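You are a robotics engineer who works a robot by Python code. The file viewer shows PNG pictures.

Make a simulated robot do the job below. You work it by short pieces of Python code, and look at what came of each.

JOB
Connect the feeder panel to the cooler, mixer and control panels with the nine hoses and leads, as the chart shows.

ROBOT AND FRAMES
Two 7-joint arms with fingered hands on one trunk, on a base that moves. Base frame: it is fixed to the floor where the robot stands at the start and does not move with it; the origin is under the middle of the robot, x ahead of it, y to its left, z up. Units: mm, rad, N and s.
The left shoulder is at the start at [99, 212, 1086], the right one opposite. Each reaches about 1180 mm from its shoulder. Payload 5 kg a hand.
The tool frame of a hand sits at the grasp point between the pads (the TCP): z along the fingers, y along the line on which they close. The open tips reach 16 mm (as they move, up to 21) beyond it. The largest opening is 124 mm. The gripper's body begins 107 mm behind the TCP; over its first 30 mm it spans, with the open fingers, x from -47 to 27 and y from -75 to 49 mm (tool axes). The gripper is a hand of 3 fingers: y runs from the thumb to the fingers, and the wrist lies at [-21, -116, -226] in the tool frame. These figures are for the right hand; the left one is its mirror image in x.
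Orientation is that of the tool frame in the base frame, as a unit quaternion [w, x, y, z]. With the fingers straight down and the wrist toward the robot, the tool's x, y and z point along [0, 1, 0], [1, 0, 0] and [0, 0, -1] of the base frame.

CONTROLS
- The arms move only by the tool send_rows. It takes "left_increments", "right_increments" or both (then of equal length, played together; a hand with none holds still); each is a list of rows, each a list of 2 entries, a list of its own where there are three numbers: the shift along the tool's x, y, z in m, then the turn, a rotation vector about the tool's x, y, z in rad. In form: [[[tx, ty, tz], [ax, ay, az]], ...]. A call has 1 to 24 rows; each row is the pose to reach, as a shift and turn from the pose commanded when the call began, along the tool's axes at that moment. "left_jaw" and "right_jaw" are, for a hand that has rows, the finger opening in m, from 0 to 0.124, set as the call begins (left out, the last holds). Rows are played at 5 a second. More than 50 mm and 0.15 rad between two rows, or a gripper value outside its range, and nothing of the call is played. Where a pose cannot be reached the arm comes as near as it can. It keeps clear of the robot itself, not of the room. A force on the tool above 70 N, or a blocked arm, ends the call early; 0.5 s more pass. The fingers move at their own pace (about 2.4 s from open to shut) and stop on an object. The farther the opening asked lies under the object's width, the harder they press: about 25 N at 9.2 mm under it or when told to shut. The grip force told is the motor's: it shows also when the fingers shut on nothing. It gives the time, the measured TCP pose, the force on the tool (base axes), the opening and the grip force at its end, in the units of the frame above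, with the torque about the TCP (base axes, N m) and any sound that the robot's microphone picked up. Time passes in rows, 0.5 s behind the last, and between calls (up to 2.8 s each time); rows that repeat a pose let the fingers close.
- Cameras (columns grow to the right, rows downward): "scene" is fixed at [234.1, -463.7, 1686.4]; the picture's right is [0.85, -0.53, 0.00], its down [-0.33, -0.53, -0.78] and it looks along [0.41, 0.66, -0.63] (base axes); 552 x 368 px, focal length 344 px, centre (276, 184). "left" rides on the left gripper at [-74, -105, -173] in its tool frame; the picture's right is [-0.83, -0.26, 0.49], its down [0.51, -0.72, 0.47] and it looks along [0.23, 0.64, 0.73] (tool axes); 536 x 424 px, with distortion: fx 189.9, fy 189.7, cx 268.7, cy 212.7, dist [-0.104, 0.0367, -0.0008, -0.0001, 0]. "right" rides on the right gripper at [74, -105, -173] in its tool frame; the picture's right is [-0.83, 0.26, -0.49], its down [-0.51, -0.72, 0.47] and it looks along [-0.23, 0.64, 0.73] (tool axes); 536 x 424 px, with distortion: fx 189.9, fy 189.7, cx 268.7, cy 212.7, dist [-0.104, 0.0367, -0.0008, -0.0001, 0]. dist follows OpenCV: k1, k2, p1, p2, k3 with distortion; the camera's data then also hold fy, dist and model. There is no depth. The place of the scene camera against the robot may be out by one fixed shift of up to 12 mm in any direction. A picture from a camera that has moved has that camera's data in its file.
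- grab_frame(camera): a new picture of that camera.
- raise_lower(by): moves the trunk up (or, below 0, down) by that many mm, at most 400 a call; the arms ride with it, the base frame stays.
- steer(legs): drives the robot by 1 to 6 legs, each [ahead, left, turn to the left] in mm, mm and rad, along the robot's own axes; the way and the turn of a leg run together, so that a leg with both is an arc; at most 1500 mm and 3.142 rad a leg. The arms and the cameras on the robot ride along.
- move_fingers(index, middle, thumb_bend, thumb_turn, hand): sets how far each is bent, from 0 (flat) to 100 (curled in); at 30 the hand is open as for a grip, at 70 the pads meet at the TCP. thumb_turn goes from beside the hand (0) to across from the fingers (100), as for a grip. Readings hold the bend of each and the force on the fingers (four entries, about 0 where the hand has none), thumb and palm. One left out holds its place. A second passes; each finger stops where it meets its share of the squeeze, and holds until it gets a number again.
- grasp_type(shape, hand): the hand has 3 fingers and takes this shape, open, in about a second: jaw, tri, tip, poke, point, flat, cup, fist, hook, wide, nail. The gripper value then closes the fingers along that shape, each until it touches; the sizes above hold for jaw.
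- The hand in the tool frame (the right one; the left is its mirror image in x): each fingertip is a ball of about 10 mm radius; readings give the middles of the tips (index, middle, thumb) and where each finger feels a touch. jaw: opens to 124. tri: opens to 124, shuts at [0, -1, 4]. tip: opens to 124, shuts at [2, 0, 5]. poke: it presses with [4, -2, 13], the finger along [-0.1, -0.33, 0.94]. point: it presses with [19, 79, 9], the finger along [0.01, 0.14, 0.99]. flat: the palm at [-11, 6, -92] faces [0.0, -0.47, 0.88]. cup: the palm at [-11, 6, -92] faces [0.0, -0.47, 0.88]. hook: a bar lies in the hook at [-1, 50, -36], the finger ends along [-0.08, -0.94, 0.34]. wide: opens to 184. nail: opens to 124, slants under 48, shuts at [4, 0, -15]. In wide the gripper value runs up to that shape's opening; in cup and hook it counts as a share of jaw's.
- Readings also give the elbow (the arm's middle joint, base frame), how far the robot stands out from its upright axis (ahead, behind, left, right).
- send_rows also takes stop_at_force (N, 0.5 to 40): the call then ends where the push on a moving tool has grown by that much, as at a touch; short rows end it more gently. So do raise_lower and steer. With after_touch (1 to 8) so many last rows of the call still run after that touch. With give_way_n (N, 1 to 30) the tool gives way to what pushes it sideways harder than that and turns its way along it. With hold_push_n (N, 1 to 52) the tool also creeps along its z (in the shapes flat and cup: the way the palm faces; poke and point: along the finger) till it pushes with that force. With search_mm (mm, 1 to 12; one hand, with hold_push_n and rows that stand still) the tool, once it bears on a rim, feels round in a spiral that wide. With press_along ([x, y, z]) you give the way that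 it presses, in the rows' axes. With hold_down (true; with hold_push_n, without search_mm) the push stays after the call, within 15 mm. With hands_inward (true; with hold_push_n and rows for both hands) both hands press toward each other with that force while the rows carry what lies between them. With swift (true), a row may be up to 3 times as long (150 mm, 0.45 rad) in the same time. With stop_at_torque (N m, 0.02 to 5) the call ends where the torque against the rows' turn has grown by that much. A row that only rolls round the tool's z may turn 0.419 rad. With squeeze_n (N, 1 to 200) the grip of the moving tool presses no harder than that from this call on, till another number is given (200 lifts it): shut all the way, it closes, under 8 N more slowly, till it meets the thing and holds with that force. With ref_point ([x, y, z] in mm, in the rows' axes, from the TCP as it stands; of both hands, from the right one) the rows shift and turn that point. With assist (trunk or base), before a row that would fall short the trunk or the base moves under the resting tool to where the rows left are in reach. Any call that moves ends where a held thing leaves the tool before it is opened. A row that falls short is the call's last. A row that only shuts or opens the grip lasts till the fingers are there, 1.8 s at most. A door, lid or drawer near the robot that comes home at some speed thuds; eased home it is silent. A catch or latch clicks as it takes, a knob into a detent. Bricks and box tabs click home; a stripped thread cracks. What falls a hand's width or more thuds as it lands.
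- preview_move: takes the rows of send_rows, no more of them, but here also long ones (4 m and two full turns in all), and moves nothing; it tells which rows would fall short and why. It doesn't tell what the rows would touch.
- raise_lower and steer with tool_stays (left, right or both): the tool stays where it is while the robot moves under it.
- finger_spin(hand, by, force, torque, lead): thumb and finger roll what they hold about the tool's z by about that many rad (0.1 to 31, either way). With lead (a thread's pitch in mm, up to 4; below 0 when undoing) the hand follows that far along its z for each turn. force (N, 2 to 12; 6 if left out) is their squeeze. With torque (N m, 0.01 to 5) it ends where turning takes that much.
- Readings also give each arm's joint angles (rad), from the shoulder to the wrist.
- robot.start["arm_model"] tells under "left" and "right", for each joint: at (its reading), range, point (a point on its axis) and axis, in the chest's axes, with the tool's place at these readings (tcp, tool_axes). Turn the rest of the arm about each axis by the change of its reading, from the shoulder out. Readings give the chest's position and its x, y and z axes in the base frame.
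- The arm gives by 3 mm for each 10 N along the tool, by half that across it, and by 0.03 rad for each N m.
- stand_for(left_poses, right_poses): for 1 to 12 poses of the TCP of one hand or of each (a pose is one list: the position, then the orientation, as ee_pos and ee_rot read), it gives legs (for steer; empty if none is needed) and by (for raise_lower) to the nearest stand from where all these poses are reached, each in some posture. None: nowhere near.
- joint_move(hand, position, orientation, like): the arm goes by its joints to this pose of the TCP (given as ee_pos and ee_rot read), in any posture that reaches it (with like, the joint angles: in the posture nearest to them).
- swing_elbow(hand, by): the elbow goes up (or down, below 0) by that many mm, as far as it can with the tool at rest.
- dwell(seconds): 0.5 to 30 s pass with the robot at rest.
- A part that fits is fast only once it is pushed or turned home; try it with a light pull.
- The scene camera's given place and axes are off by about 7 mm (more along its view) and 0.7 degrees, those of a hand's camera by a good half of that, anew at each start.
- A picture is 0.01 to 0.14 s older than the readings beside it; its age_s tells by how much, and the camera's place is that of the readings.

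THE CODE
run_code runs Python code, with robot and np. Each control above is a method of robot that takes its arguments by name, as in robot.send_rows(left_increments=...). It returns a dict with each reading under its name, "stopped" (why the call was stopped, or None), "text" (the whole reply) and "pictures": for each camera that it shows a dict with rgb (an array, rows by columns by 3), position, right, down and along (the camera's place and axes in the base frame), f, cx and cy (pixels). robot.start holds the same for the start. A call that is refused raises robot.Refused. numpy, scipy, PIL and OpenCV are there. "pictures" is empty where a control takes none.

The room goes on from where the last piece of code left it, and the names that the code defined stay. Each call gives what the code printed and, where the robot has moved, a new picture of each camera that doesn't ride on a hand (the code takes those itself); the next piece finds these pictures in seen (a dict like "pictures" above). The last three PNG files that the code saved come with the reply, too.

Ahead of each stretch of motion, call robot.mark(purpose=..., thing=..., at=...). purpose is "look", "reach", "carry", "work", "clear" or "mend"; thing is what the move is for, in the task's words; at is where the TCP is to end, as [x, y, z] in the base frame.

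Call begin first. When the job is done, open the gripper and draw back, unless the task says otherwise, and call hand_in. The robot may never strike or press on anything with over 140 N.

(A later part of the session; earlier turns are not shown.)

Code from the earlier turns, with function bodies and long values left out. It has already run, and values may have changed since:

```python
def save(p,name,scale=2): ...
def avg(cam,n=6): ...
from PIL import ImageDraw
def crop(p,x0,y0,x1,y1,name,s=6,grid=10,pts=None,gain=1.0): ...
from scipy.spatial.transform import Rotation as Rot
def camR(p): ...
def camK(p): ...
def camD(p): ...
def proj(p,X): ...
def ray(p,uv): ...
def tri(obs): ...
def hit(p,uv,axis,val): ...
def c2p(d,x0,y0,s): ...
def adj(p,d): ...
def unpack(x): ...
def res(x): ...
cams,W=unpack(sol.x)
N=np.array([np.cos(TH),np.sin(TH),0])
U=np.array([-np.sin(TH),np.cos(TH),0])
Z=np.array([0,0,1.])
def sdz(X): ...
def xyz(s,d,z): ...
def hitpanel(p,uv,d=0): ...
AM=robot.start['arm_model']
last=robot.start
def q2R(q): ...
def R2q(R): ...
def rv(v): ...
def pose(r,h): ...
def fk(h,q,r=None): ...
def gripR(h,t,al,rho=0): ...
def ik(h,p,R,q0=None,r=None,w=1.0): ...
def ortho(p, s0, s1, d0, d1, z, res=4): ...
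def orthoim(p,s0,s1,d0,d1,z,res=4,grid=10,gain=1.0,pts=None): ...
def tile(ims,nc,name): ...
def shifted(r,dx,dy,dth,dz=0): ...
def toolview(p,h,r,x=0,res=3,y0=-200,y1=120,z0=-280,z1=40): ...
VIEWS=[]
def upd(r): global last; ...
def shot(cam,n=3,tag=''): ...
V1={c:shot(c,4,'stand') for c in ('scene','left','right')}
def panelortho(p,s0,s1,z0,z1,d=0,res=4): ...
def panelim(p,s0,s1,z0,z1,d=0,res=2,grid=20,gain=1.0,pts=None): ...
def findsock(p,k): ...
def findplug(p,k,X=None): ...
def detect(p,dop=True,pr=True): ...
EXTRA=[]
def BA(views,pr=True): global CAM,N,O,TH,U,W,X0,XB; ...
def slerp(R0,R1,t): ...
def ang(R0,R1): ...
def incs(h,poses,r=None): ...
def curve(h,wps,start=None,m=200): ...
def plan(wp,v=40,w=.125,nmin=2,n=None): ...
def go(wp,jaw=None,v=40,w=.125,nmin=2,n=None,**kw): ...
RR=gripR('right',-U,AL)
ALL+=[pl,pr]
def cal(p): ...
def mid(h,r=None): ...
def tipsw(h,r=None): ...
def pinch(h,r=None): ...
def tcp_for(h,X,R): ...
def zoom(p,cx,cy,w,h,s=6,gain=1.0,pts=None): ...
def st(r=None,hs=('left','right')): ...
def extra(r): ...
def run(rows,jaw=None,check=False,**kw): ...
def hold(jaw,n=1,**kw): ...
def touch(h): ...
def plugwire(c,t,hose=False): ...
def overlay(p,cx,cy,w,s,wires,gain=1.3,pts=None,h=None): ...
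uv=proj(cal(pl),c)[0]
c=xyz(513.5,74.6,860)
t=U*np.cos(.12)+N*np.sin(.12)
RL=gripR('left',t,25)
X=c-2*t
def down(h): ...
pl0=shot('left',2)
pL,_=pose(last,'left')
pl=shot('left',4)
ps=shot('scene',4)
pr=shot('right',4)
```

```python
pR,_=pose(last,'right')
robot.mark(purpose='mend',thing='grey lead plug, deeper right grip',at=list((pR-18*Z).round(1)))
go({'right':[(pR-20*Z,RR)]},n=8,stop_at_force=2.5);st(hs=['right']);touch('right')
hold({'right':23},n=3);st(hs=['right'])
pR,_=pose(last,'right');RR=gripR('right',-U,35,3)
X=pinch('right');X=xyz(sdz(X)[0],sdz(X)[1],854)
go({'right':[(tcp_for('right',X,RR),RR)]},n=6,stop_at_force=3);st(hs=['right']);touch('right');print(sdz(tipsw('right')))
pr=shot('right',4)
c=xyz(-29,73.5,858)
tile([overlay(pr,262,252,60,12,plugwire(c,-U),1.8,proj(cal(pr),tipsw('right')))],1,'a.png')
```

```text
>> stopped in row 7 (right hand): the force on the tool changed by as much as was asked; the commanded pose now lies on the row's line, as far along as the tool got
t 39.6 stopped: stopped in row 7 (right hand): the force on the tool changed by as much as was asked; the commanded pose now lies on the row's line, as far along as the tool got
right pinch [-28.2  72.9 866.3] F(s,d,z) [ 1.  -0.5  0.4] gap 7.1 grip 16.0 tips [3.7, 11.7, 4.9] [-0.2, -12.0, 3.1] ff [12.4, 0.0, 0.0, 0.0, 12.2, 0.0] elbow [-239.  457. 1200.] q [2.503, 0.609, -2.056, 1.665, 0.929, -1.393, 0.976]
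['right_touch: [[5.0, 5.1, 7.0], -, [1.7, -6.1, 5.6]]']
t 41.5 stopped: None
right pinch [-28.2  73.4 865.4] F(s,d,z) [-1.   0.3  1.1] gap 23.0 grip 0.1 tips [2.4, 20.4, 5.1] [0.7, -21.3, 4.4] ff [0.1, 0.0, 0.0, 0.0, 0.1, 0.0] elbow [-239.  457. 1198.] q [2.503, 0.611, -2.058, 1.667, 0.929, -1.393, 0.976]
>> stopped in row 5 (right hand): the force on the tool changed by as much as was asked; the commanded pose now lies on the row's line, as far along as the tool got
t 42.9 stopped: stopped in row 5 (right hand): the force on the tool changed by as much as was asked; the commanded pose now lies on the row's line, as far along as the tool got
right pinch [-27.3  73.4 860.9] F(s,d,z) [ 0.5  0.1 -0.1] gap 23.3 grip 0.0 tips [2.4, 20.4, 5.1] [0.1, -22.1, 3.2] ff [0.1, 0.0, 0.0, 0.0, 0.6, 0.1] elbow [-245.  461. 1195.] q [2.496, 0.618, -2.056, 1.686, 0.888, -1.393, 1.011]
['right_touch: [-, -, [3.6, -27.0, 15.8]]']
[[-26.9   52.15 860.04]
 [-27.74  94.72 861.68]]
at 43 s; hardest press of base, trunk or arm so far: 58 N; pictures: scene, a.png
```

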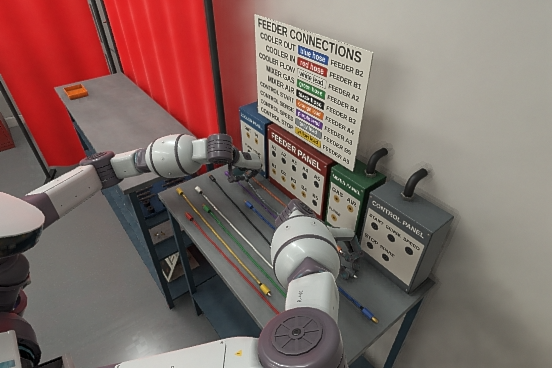

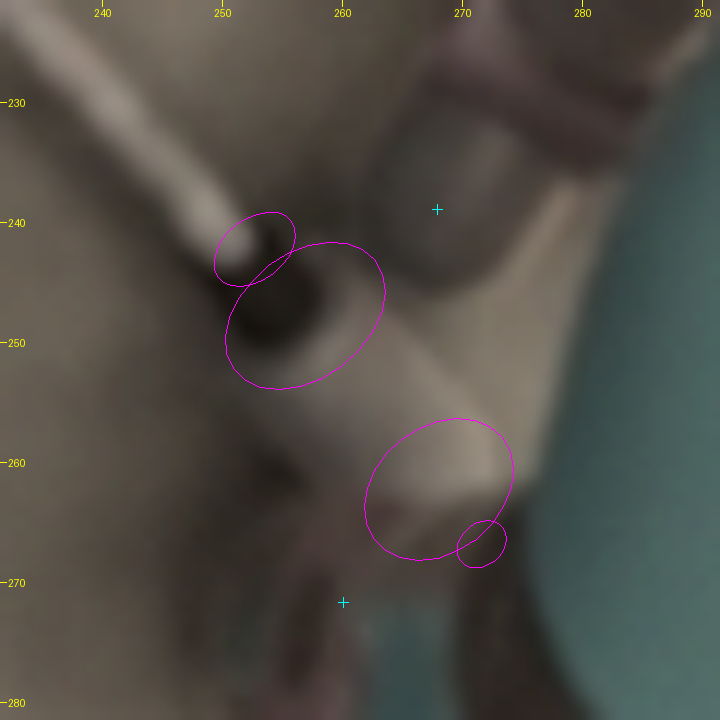

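```python
hold({'right':0},n=6,squeeze_n=15,hold_push_n=2,press_along=down('right'));st(hs=['right']);touch('right');print(sdz(tipsw('right')))
pr0=shot('right',3)
pR,_=pose(last,'right')
robot.mark(purpose='carry',thing='grey lead',at=list((pR+24*Z).round(1)))
go({'right':[(pR+24*Z,RR)]},jaw={'right':0},n=5,squeeze_n=25);st();touch('right');touch('left')
pr=shot('right',4);ps=shot('scene',4)
tile([zoom(p,262,252,60,60,11,1.8,proj(cal(p),tipsw('right',p['read']))) for p in (pr0,pr)]+[zoom(ps,350,265,40,40,16,1.5,proj(cal(ps),tipsw('right')))],3,'a.png')
```

```text
t 45.7 stopped: None
right pinch [-27.8  73.1 861.6] F(s,d,z) [-0.8 -0.6  3.3] gap 10.9 grip 15.2 tips [3.3, 14.4, 5.0] [0.5, -14.7, 2.1] ff [9.9, 0.0, 0.1, 0.0, 7.8, 0.1] elbow [-244.  462. 1192.] q [2.494, 0.623, -2.054, 1.695, 0.873, -1.393, 1.025]
['right_touch: [[2.3, 7.8, 6.8], -, [1.8, -8.5, 6.7]]']
[[-27.45  58.52 860.2 ]
 [-28.14  87.75 862.99]]
>> stopped in row 5 (right hand): the held thing left the tool; the commanded pose is now the measured one
t 47.2 stopped: stopped in row 5 (right hand): the held thing left the tool; the commanded pose is now the measured one
left pinch [511.5  75.4 886.5] F(s,d,z) [-0.4  0.5 -0.5] gap 6.1 grip 5.6 tips [-6.4, 12.3, -13.6] [-1.5, -16.5, -16.3] ff [6.4, 0.1, 0.0, 0.0, 6.6, 0.0] elbow [751. 513. 980.] q [1.834, 0.792, -1.066, 1.707, 0.644, -1.525, 0.466]
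right pinch [-29.3  71.6 879.4] F(s,d,z) [1.  0.2 0.9] gap 0.3 grip 10.7 tips [2.6, 9.6, 5.2] [0.0, -8.4, 3.8] ff [0.0, 0.0, 0.0, 0.0, 0.1, 0.0] elbow [-248.  464. 1196.] q [2.508, 0.628, -2.037, 1.696, 0.885, -1.408, 1.0]
[]
['left_touch: [[-2.3, 4.7, -8.2], -, [-0.9, -10.6, -9.2]]']
at 47 s; hardest press of base, trunk or arm so far: 58 N; pictures: scene, a.png
```

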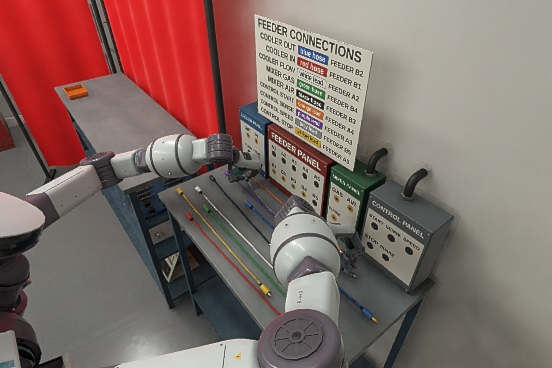

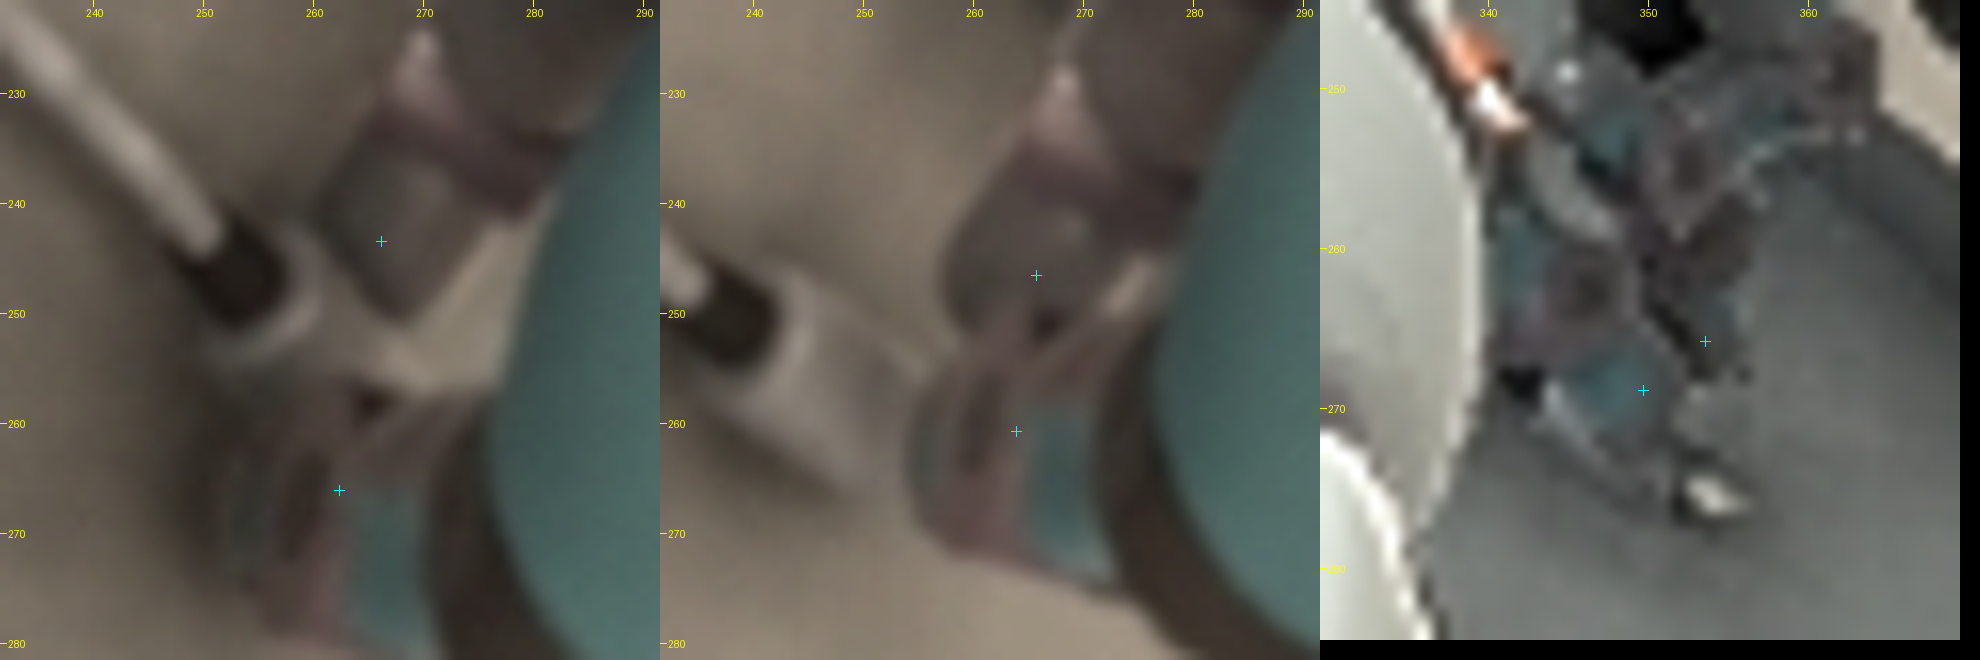

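```python
def findsock(p,k):
    q=cal(p);s,d,z=sdz(W[k]);uv=proj(q,W[k])[0];c=(W[k]-q['position'])@camR(q)
    if c[2]<20 or np.hypot(c[0],c[1])>1.7*c[2] or not(8<uv[0]<q['rgb'].shape[1]-8 and 8<uv[1]<q['rgb'].shape[0]-8): return None
    a,SS,ZZ=panelortho(q,s-30,s+30,z-30,z+30,0,2);b=a[...,2].astype(float)
    cs,cz=s,z
    for it in range(8):
        rr=np.hypot(SS-cs,ZZ-cz);ring=(rr>15.5)&(rr<19)&(ZZ-cz<9)
        bg=np.median(b[ring])+1e-3;w=np.clip(1-b/bg,0,1);m=rr<14.5+(1 if p['cam']=='scene' else 0)
        w2=np.clip((w-.17)/.2,0,1)*m;w2[rr<8]=1
        if w2.sum()<50: return None
        cs,cz=(w2*SS).sum()/w2.sum(),(w2*ZZ).sum()/w2.sum()
    area=w2.sum()/4;sd=np.std(b[ring])/bg
    if sd>.1 or bg<60 or not 380<area<570 or np.hypot(cs-s,cz-z)>8: return None
    return proj(q,xyz(cs,0,cz))[0],cs-s,cz-z,area
new=[v for v in VIEWS if v['tag'] in('greydown','greygrip') and v['cam']=='left']+[v for v in VIEWS if v['tag'] in('greygrip',) and v['cam']=='right']+[pr,[v for v in VIEWS if v['cam']=='left'][-1]]
for p in ALL[-2:]+new: detect(p)
ALL+=[p for p in new if len(p['socks'])+len(p['plugs'])>=2]
BA(ALL)
EXTRA[:]=[lambda x,Wn,c:(x[22]-857.5)/.5]
BA(ALL)
```

```text
left greyhover A1(0.1,-0.1) A2(-0.0,0.0) B1(-0.0,0.0) B2(0.0,-0.0) purpleL(2.0,-0.3,440) blueL(0.3,-0.2,418)
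right greyhover AIR(-0.1,0.1) PURGE(0.0,0.0) orangeR(0.1,0.2,524) purpleR(-0.0,0.1,463) blueR(-0.4,0.0,408)
left greydown A1(0.6,-0.5) B1(0.8,-0.3) B2(0.5,-0.4) purpleL(2.8,0.3,465) blueL(0.5,0.0,433)
left greygrip A1(-0.1,-1.1) B1(0.1,-0.8) B2(-0.1,-0.9) purpleL(1.3,0.6,456) blueL(-0.2,0.2,427)
right greygrip AIR(0.1,-0.3) PURGE(-0.4,0.2) orangeR(-0.2,-0.4,593) purpleR(1.1,-0.6,476) blueR(-0.9,-0.7,406)
right  AIR(-0.2,1.1) PURGE(-0.1,1.0) orangeR(-0.7,-0.2,586) blueR(-3.0,0.0,440)
left  A1(0.0,-0.1) B1(0.0,0.4) B2(0.2,0.4) purpleL(2.9,0.4,425) blueL(0.1,-0.4,429)
chi2 93.47649540185724 485 plane [ 811.05    0.11 1002.13  922.35  862.69] th 0.1050 sd [1.61 0.   0.74 0.76 0.76] s [ 602.35  546.25  436.52  380.27  324.31  268.43  212.34  122.5    66.4   -24.59  -80.52 -136.79] sd [0.73 0.7  0.66]
scene [-5.49 -4.01  3.05] [ 0.21 -0.31  0.12]
left [ 3.31  2.13 -3.23] [-0.29  0.35  0.19]
right [ 2.94 -1.01  0.25] [0.34 0.14 0.14]
dv [0.0, 2.0, 0.6, 1.1, 0.7, 0.9, 0.5, 0.8, 1.3, 1.5, 1.2, 0.7]
chi2 169.23909186845782 486 plane [ 811.17    0.11 1001.27  921.45  861.72] th 0.1057 sd [1.62 0.   0.7  0.71 0.71] s [ 602.48  546.4   436.71  380.44  324.46  268.59  212.49  122.65   66.57  -24.46  -80.42 -136.72] sd [0.74 0.71 0.67]
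scene [-5.58 -3.56  3.16] [ 0.2  -0.31  0.09]
left [ 4.08  2.46 -2.88] [-0.31  0.33  0.17]
right [ 2.22 -0.97  0.61] [0.34 0.15 0.1 ]
dv [0.0, 2.7, 0.7, 1.0, 0.7, 1.1, 0.5, 0.9, 1.1, 1.6, 1.3, 0.7]
at 47 s; hardest press of base, trunk or arm so far: 58 N; pictures: none, as the robot has not moved
```

```python
EXTRA[:]=[];BA(ALL,pr=False)
hl=[v for v in VIEWS if v['tag']=='greyhover']
tile([panelim(cal(hl[0]),380,500,835,935,res=7,grid=10,gain=1.5),panelim(cal(hl[1]),10,130,835,935,res=7,grid=10,gain=1.8)],2,'a.png')
```

```text
at 47 s; hardest press of base, trunk or arm so far: 58 N; pictures: a.png
```

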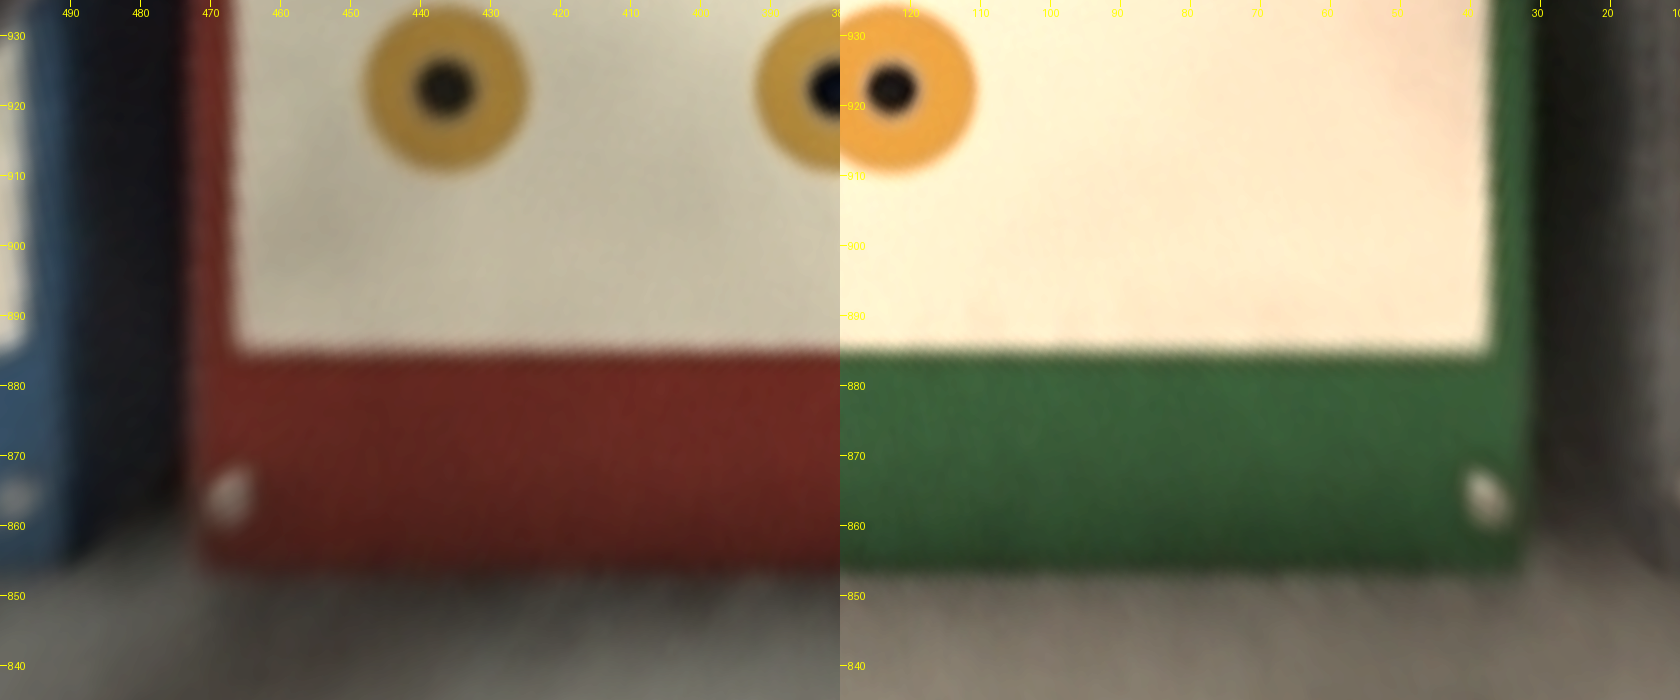

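```python
ZP=859.5
RR=gripR('right',-U,25)
robot.mark(purpose='mend',thing='grey lead plug, new grip with nails',at=list(xyz(-28,100,900).round(1)))
go({'right':[(xyz(-28,100,900),RR)]},v=20)
r=upd(robot.grasp_type(shape='nail',hand='right'));extra(r)
robot.mark(purpose='reach',thing='grey lead plug',at=list(xyz(-36,78,880).round(1)))
go({'right':[(xyz(-36,78,880),RR)]},jaw={'right':26},n=9);st(hs=['right'])
pr=shot('right',4);ps=shot('scene',4)
c=xyz(-26,75,ZP);uv=proj(cal(pr),c)[0];uv2=proj(cal(ps),c)[0]
tile([overlay(pr,*uv,60,12,plugwire(c,-U),1.8),overlay(ps,*uv2,40,18,plugwire(c,-U),1.4)],2,'a.png')
```

```text
t 52.0 stopped: None
right pinch [-26.7  79.8 891.7] F(s,d,z) [-0.1  0.4  0.3] gap 27.8 grip 0.1 tips [4.7, 22.8, -14.5] [2.6, -26.0, -15.5] ff [0.1, 0.1, 0.1, 0.0, 0.0, 0.0] elbow [-281.  485. 1188.] q [2.494, 0.717, -1.977, 1.702, 0.981, -1.306, 0.972]
at 52 s; hardest press of base, trunk or arm so far: 58 N; pictures: scene, a.png
```

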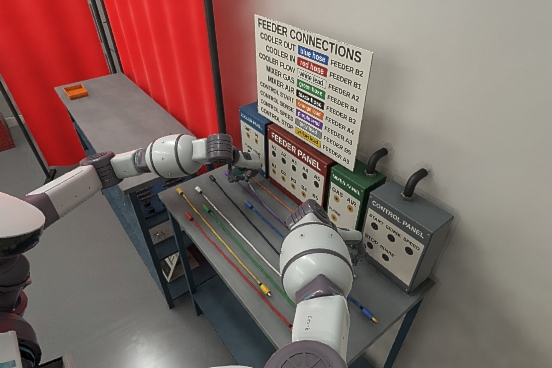

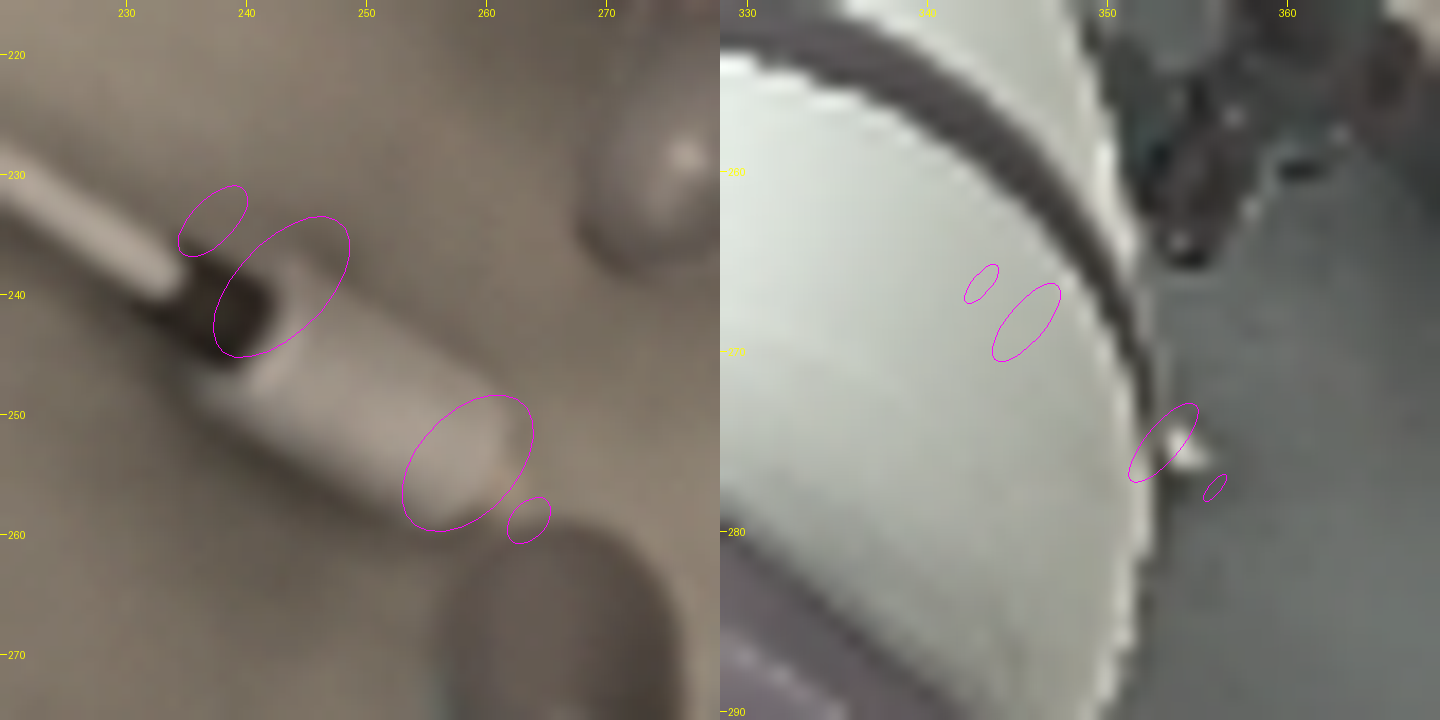

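```python
def plug2(p,uvr,uvf,z=None):
    a=hit(cal(p),uvr,2,z or ZP);b=hit(cal(p),uvf,2,z or ZP);t=b-a;L_=np.linalg.norm(t);t/=L_;print('centre',sdz((a+b)/2),'len %.1f'%L_,'dir(s,d)',t@U,-t@N);return (a+b)/2,t
c,t=plug2(pr,(239.5,243.3),(257,253.7));RR=gripR('right',t,25)
X=c-2*t
robot.mark(purpose='reach',thing='grey lead plug',at=list(tcp_for('right',X,RR).round(1)))
go({'right':[(tcp_for('right',X+20*Z,RR),RR),(tcp_for('right',X+8*Z,RR),RR)]},v=15);st(hs=['right'])
go({'right':[(tcp_for('right',X-5*Z,RR),RR)]},n=6,stop_at_force=3);st(hs=['right']);touch('right');print(sdz(tipsw('right')))
hold({'right':0},n=6,squeeze_n=5,hold_push_n=3,press_along=down('right'));st(hs=['right']);touch('right');print(sdz(tipsw('right')))
pr0=shot('right',3)
pR,_=pose(last,'right')
robot.mark(purpose='carry',thing='grey lead',at=list((pR+24*Z).round(1)))
go({'right':[(pR+24*Z,RR)]},jaw={'right':0},n=5,squeeze_n=12);st();touch('right');touch('left')
pr=shot('right',4);ps=shot('scene',4)
tile([zoom(p,268,248,60,60,11,1.8,proj(cal(p),tipsw('right',p['read']))) for p in (pr0,pr)]+[zoom(ps,352,265,40,40,16,1.5,proj(cal(ps),tipsw('right')))],3,'a.png')
```

```text
centre [-23.74  79.01 859.5 ] len 30.3 dir(s,d) -0.9811968706419699 -0.1930095879546023
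t 53.2 stopped: None
right pinch [-21.3  78.  867.4] F(s,d,z) [-0.1 -0.2 -0.4] gap 26.5 grip 0.0 tips [3.6, 23.1, -14.7] [3.4, -24.1, -16.4] ff [0.0, 0.0, 0.1, 0.0, 0.0, 0.0] elbow [-293.  493. 1176.] q [2.475, 0.754, -1.998, 1.731, 0.951, -1.154, 0.846]
>> stopped in row 5 (right hand): the force on the tool changed by as much as was asked; the commanded pose now lies on the row's line, as far along as the tool got
t 54.6 stopped: stopped in row 5 (right hand): the force on the tool changed by as much as was asked; the commanded pose now lies on the row's line, as far along as the tool got
right pinch [-21.4  78.5 862.2] F(s,d,z) [-0.2  0.5  1.4] gap 26.5 grip 0.0 tips [4.0, 22.9, -14.4] [3.4, -24.1, -16.4] ff [1.1, 0.0, 0.1, 0.0, 0.0, 0.0] elbow [-297.  494. 1174.] q [2.466, 0.756, -1.997, 1.735, 0.935, -1.15, 0.853]
['right_touch: [[9.1, 18.3, -4.3], -, -]']
[[-17.04  55.41 861.1 ]
 [-25.75 101.6  863.22]]
t 56.9 stopped: None
right pinch [-21.9  81.  861.5] F(s,d,z) [-0.1 -0.1  3.4] gap 9.0 grip 5.0 tips [5.9, 12.2, -14.6] [2.8, -17.7, -15.5] ff [6.5, 0.1, 0.0, 0.0, 4.6, 0.0] elbow [-297.  494. 1174.] q [2.466, 0.756, -1.995, 1.735, 0.935, -1.15, 0.853]
['right_touch: [[7.7, 6.1, -9.3], -, [3.8, -9.6, -12.0]]']
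[[-17.78  66.62 860.39]
 [-25.96  95.48 862.6 ]]
t 58.2 stopped: None
left pinch [510.3  76.3 885.6] F(s,d,z) [ 0.7  0.  -0.7] gap 5.6 grip 6.8 tips [-6.2, 11.8, -13.3] [-2.1, -17.7, -16.1] ff [6.8, 0.0, 0.0, 0.1, 6.5, 0.0] elbow [752. 512. 979.] q [1.836, 0.792, -1.065, 1.709, 0.646, -1.527, 0.466]
right pinch [-21.1  81.7 883.9] F(s,d,z) [ 0.6  0.2 -0.3] gap 7.0 grip 5.7 tips [5.9, 13.0, -13.4] [2.8, -17.7, -15.5] ff [4.9, 0.0, 0.1, 0.0, 4.4, 0.1] elbow [-297.  500. 1179.] q [2.487, 0.761, -1.976, 1.738, 0.963, -1.173, 0.826]
['right_touch: [[5.8, 4.5, -10.7], -, [4.8, -9.2, -10.9]]']
['left_touch: [[-3.1, 5.0, -9.2], -, [-1.5, -8.3, -10.6]]']
at 58 s; hardest press of base, trunk or arm so far: 58 N; pictures: scene, a.png
```

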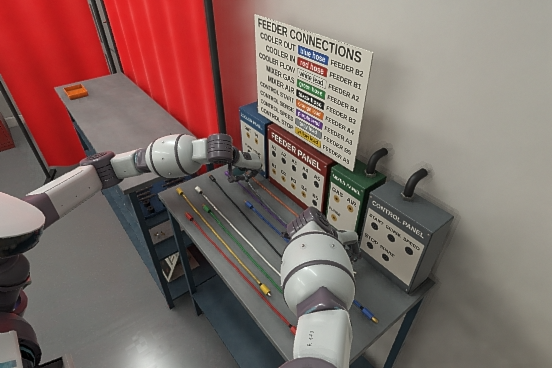

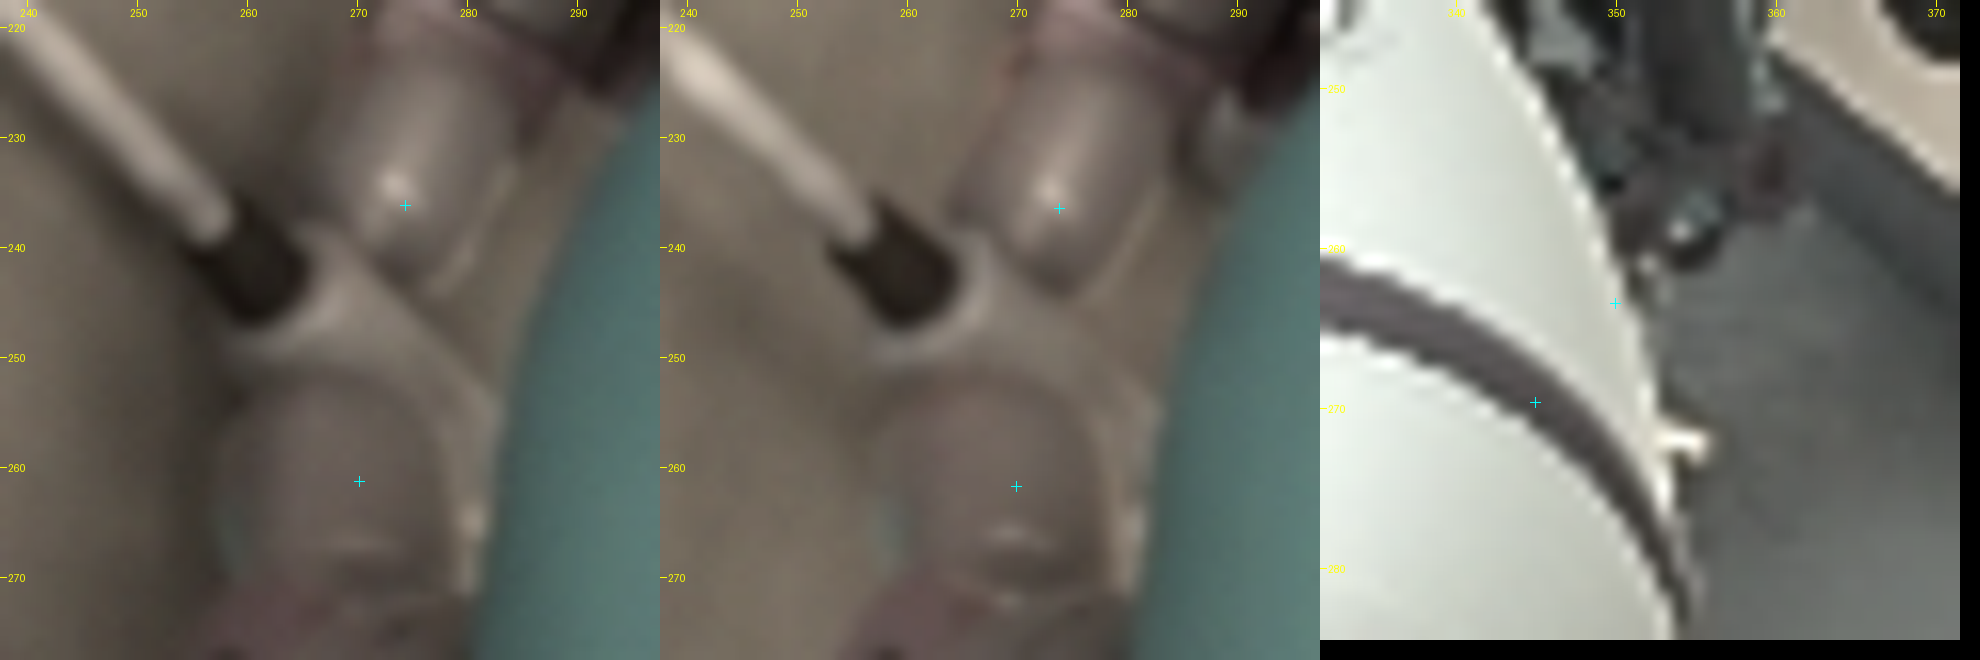

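```python
robot.mark(purpose='carry',thing='grey lead',at=list((pose(last,'right')[0]+150*Z).round(1)))
r=upd(robot.raise_lower(by=150));extra(r);st();touch('left');touch('right')
print(r['chest position'],r['chest axes'],r['trunk travel left (down, up)'])
pl=shot('left',3,'greylift');pr=shot('right',3,'greylift');ps=shot('scene',3)
tile([zoom(pl,265,245,70,70,9,1.5),zoom(pr,268,248,70,70,9,1.8)],2,'a.png');save(ps,'b.png',3)
```

```text
t 60.6 stopped: None
left pinch [ 511.7   75.7 1034.7] F(s,d,z) [ 0.2  1.5 -0.7] gap 5.5 grip 6.7 tips [-6.1, 12.0, -14.3] [-2.1, -17.7, -16.1] ff [7.6, 0.0, 0.1, 0.0, 7.3, 0.0] elbow [ 684.  523. 1032.] q [1.47, 0.595, -0.661, 1.632, 0.407, -1.637, 0.202]
right pinch [ -21.    80.8 1032.4] F(s,d,z) [-0.5  0.5  0.1] gap 8.4 grip 5.6 tips [6.5, 13.2, -15.3] [2.8, -17.7, -15.5] ff [5.0, 0.0, 0.0, 0.1, 4.8, 0.1] elbow [-284.  513. 1133.] q [1.745, 0.723, -1.131, 1.663, 0.656, -1.491, 0.461]
['left_touch: [[-2.3, 3.6, -7.7], -, [-1.7, -10.2, -10.4]]']
['right_touch: [[5.4, 5.3, -10.6], -, [3.6, -8.6, -12.1]]']
[-103.3, 125.4, 1242.0] [[0.8808, 0.0925, -0.4643], [-0.1045, 0.9945, 0.0], [0.4618, 0.0485, 0.8857]] [-429.0, 135.0]
at 61 s; hardest press of base, trunk or arm so far: 58 N; pictures: scene, a.png, b.png
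```

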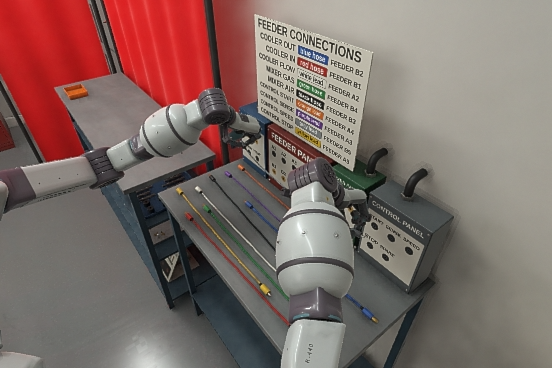

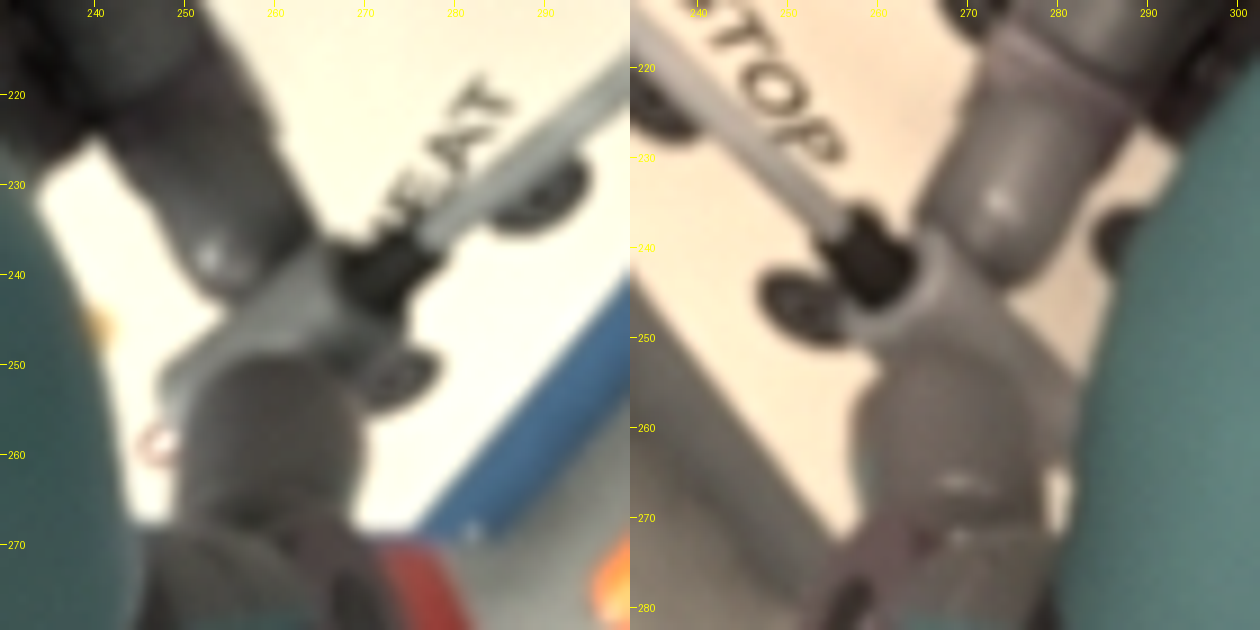

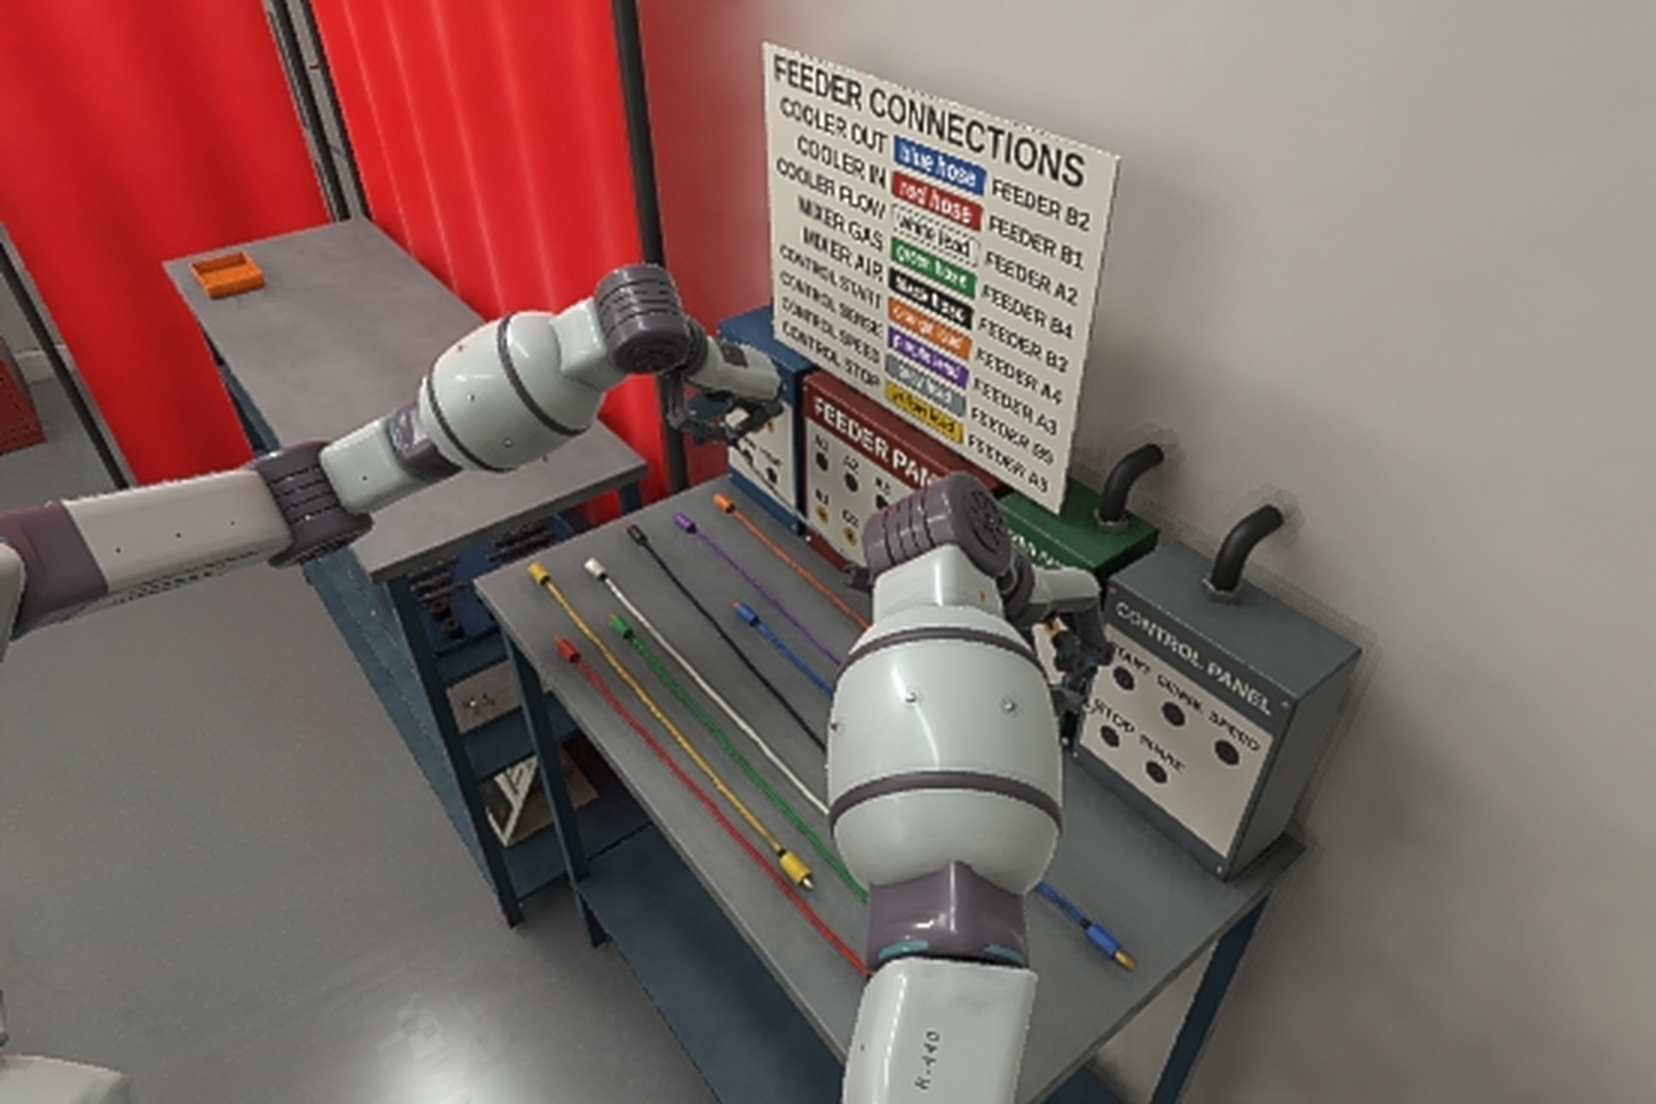

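```python
def rod(a,t):
    K=np.array([[0,-a[2],a[1]],[a[2],0,-a[0]],[-a[1],a[0],0]]);return np.eye(3)+np.sin(t)*K+(1-np.cos(t))*K@K
AX={h:[np.array(a)/np.linalg.norm(a) for a in AM[h]['axis']] for h in AM};PT={h:np.array(AM[h]['point']) for h in AM}
def fkj(h,q,r):
    m=AM[h];R=np.array(r['chest axes']).T;t=np.array(r['chest position'],float);ps=[];ax=[]
    for i in range(7):
        p=PT[h][i];ps.append(R@p+t);ax.append(R@AX[h][i]);Ri=rod(AX[h][i],q[i]-m['at'][i]);t=t+R@(p-Ri@p);R=R@Ri
    p=R@np.array(m['tcp'])+t;ps=np.array(ps);ax=np.array(ax)
    return p,R@np.array(m['tool_axes']).T,ps,np.vstack([np.cross(ax,p-ps).T,ax.T])
def logR(R):
    u,s,vt=np.linalg.svd(R);return Rot.from_matrix(u@vt).as_rotvec()
def track(h,poses,r=None,q=None,wt=None):
    r=r or last;q=np.array(q if q is not None else r[h+'_joint angles'],float);out=[];Wi=np.ones(7) if wt is None else np.array(wt)
    for p,R in poses:
        for it in range(3):
            pp,RR_,ps,Jm=fkj(h,q,r);e=np.r_[p-pp,logR(R@RR_.T)]
            q=q+Wi*(Jm.T@np.linalg.solve((Jm*Wi)@Jm.T,e))
        out.append((q.copy(),fkj(h,q,r)[2]))
    return out
def line(a,b,n=12): return [(a[0]+(b[0]-a[0])*f,slerp(a[1],b[1],f)) for f in np.linspace(0,1,n+1)[1:]]
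r0=V1['left']['read'];r1=hl[0]['read']
for h in('left','right'):
    o=track(h,line(pose(r0,h),pose(r1,h)),r0);print(h,o[-1][0],r1[h+'_joint angles'],o[-1][1][3],r1[h+'_elbow'])
RLi=gripR('left',N,25);RRi=gripR('right',N,25)
for h,R,k in (('left',RLi,'B5'),('right',RRi,'SPEED')):
    tg=(W[k]-60*N,R);o=track(h,line(pose(last,h),tg));print(h,o[-1][0],[sdz(a[1][3]).round() for a in o[::3]+o[-1:]])
    pv=robot.preview_move(**{h+'_increments':incs(h,[tg])});print({k:v for k,v in pv.items() if k!='pictures'})
```

```text
left [ 1.82  0.66 -0.98  1.68  0.42 -1.78  0.4 ] [1.937, 0.712, -1.15, 1.676, 0.524, -1.726, 0.501] [260.69 648.31 958.68] [256.5, 665.6, 1003.4]
right [ 2.06  0.66 -1.33  1.67  0.6  -1.73  0.62] [2.224, 0.681, -1.559, 1.665, 0.733, -1.641, 0.735] [ 382.06 -305.58 1038.59] [380.2, -312.8, 1099.0]
left [ 1.49  0.36 -0.81  1.38  1.18 -1.2  -1.03] [array([ 679.,  523., 1026.]), array([ 667.,  523., 1012.]), array([ 646.,  514., 1005.]), array([ 611.,  496., 1004.]), array([ 577.,  480., 1008.])]
{'stopped': None, 'text': 'every row is in reach\nleft fingertips at the last pose, as now bent (base frame): [[718.0, 192.0, 934.0], [710.0, 206.0, 994.0], [718.0, 221.0, 938.0]]', 'every row is in reach': '', 'left fingertips at the last pose, as now bent (base frame)': [[718.0, 192.0, 934.0], [710.0, 206.0, 994.0], [718.0, 221.0, 938.0]]}
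right [ 1.7   0.87 -0.99  1.25  1.8  -1.23 -1.48] [array([-299.,  524., 1132.]), array([-335.,  558., 1136.]), array([-353.,  578., 1140.]), array([-351.,  577., 1137.]), array([-339.,  563., 1136.])]
{'stopped': None, 'text': 'every row is in reach\nright fingertips at the last pose, as now bent (base frame): [[752.0, -131.0, 1015.0], [748.0, -148.0, 1073.0], [757.0, -161.0, 1017.0]]', 'every row is in reach': '', 'right fingertips at the last pose, as now bent (base frame)': [[752.0, -131.0, 1015.0], [748.0, -148.0, 1073.0], [757.0, -161.0, 1017.0]]}
at 61 s; hardest press of base, trunk or arm so far: 58 N; pictures: scene
```

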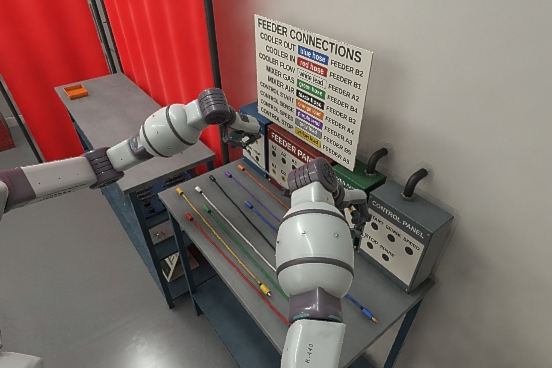

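```python
robot.mark(purpose='carry',thing='grey lead (elbows clear of the side stand and table)',at=list((W['SPEED']-55*N).round(1)))
r=upd(robot.swing_elbow(hand='right',by=140));extra(r)
r=upd(robot.swing_elbow(hand='left',by=120));extra(r);st()
def gp(h):
    # plug-axis point at the grip, tool frame
    return mid(h)+np.array([-1.3 if h=='right' else 1.3,0,5.3])*np.array([-1,1,1])
def gp(h): return mid(h)+np.array([0.3 if h=='right' else 1.5,0.2,5.0])
def at(h,X,R): return (X-R@gp(h),R)
def elb(rows):
    for h in rows:
        o=track(h,rows[h]);e=np.array([sdz(a[1][3]) for a in o]);q=np.array([a[0] for a in o]);lo,hi=np.array(AM[h]['range']).T
        print(h,len(o),'rows; elbow min z',e[e[:,2].argmin()].round(),'end',e[-1].round(),'margin %.2f'%np.minimum(q-lo,hi-q).min())
tL=at('left',W['B5']-60*N,RLi);tR=at('right',W['SPEED']-60*N,RRi)
pL,R_=pose(last,'left');pR,R2_=pose(last,'right')
rows=plan({'left':[(xyz(350,125,1000),slerp(R_,RLi,.5)),tL],'right':[(xyz(-70,125,1020),slerp(R2_,RRi,.5)),tR]},w=.12)
elb(rows);print([round(np.linalg.norm(a[0]-b[0])) for a,b in zip(rows['left'],rows['right'])])
r=run(rows,check=True);st();touch('left');touch('right')
pl=shot('left',4,'greypre');pr=shot('right',4,'greypre')
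save(pl,'a.png');save(pr,'b.png')
```

```text
t 64.3 stopped: None
left pinch [ 512.    77.  1035.1] F(s,d,z) [ 0.3  1.8 -1.1] gap 5.5 grip 12.1 tips [-7.0, 11.4, -13.5] [-2.1, -17.7, -16.1] ff [10.6, 0.1, 0.1, 0.0, 10.6, 0.0] elbow [ 746.  529. 1155.] q [1.801, 0.784, -1.199, 1.628, 0.705, -1.459, 0.49]
right pinch [ -20.3   82.7 1033.1] F(s,d,z) [ 0.8  0.  -0.1] gap 7.3 grip 5.4 tips [6.0, 11.7, -14.1] [2.8, -17.7, -15.5] ff [6.1, 0.1, 0.1, 0.1, 5.5, 0.0] elbow [-296.  512. 1260.] q [2.138, 0.768, -1.688, 1.662, 0.885, -1.274, 0.686]
left 15 rows; elbow min z [ 620.  458. 1103.] end [ 620.  458. 1103.] margin 0.56
right 15 rows; elbow min z [-348.  560. 1212.] end [-348.  560. 1212.] margin 0.76
[545, 532, 513, 494, 476, 459, 443, 427, 412, 399, 386, 374, 363, 356, 353]
t 68.1 stopped: None
left pinch [212.1  63.  927.3] F(s,d,z) [-0.3  0.2 -0.9] gap 5.5 grip 12.6 tips [-7.0, 11.4, -13.5] [-2.1, -17.7, -16.1] ff [10.4, 0.1, 0.0, 0.0, 10.6, 0.0] elbow [ 619.  455. 1100.] q [1.714, 0.471, -1.239, 1.339, 1.461, -0.925, -0.979]
right pinch [-138.5   62.7 1006.8] F(s,d,z) [ 0.1 -0.   0.2] gap 6.4 grip 4.7 tips [6.0, 11.7, -14.1] [4.2, -17.0, -16.3] ff [5.6, 0.0, 0.0, 0.0, 5.3, 0.1] elbow [-349.  558. 1206.] q [1.953, 0.913, -1.463, 1.216, 2.087, -1.049, -1.578]
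['left_touch: [[-3.3, 3.6, -7.5], -, [-1.7, -10.1, -10.8]]']
['right_touch: [[5.4, 5.2, -11.3], -, [4.0, -9.3, -11.0]]']
at 68 s; hardest press of base, trunk or arm so far: 58 N; pictures: scene, a.png, b.png
```

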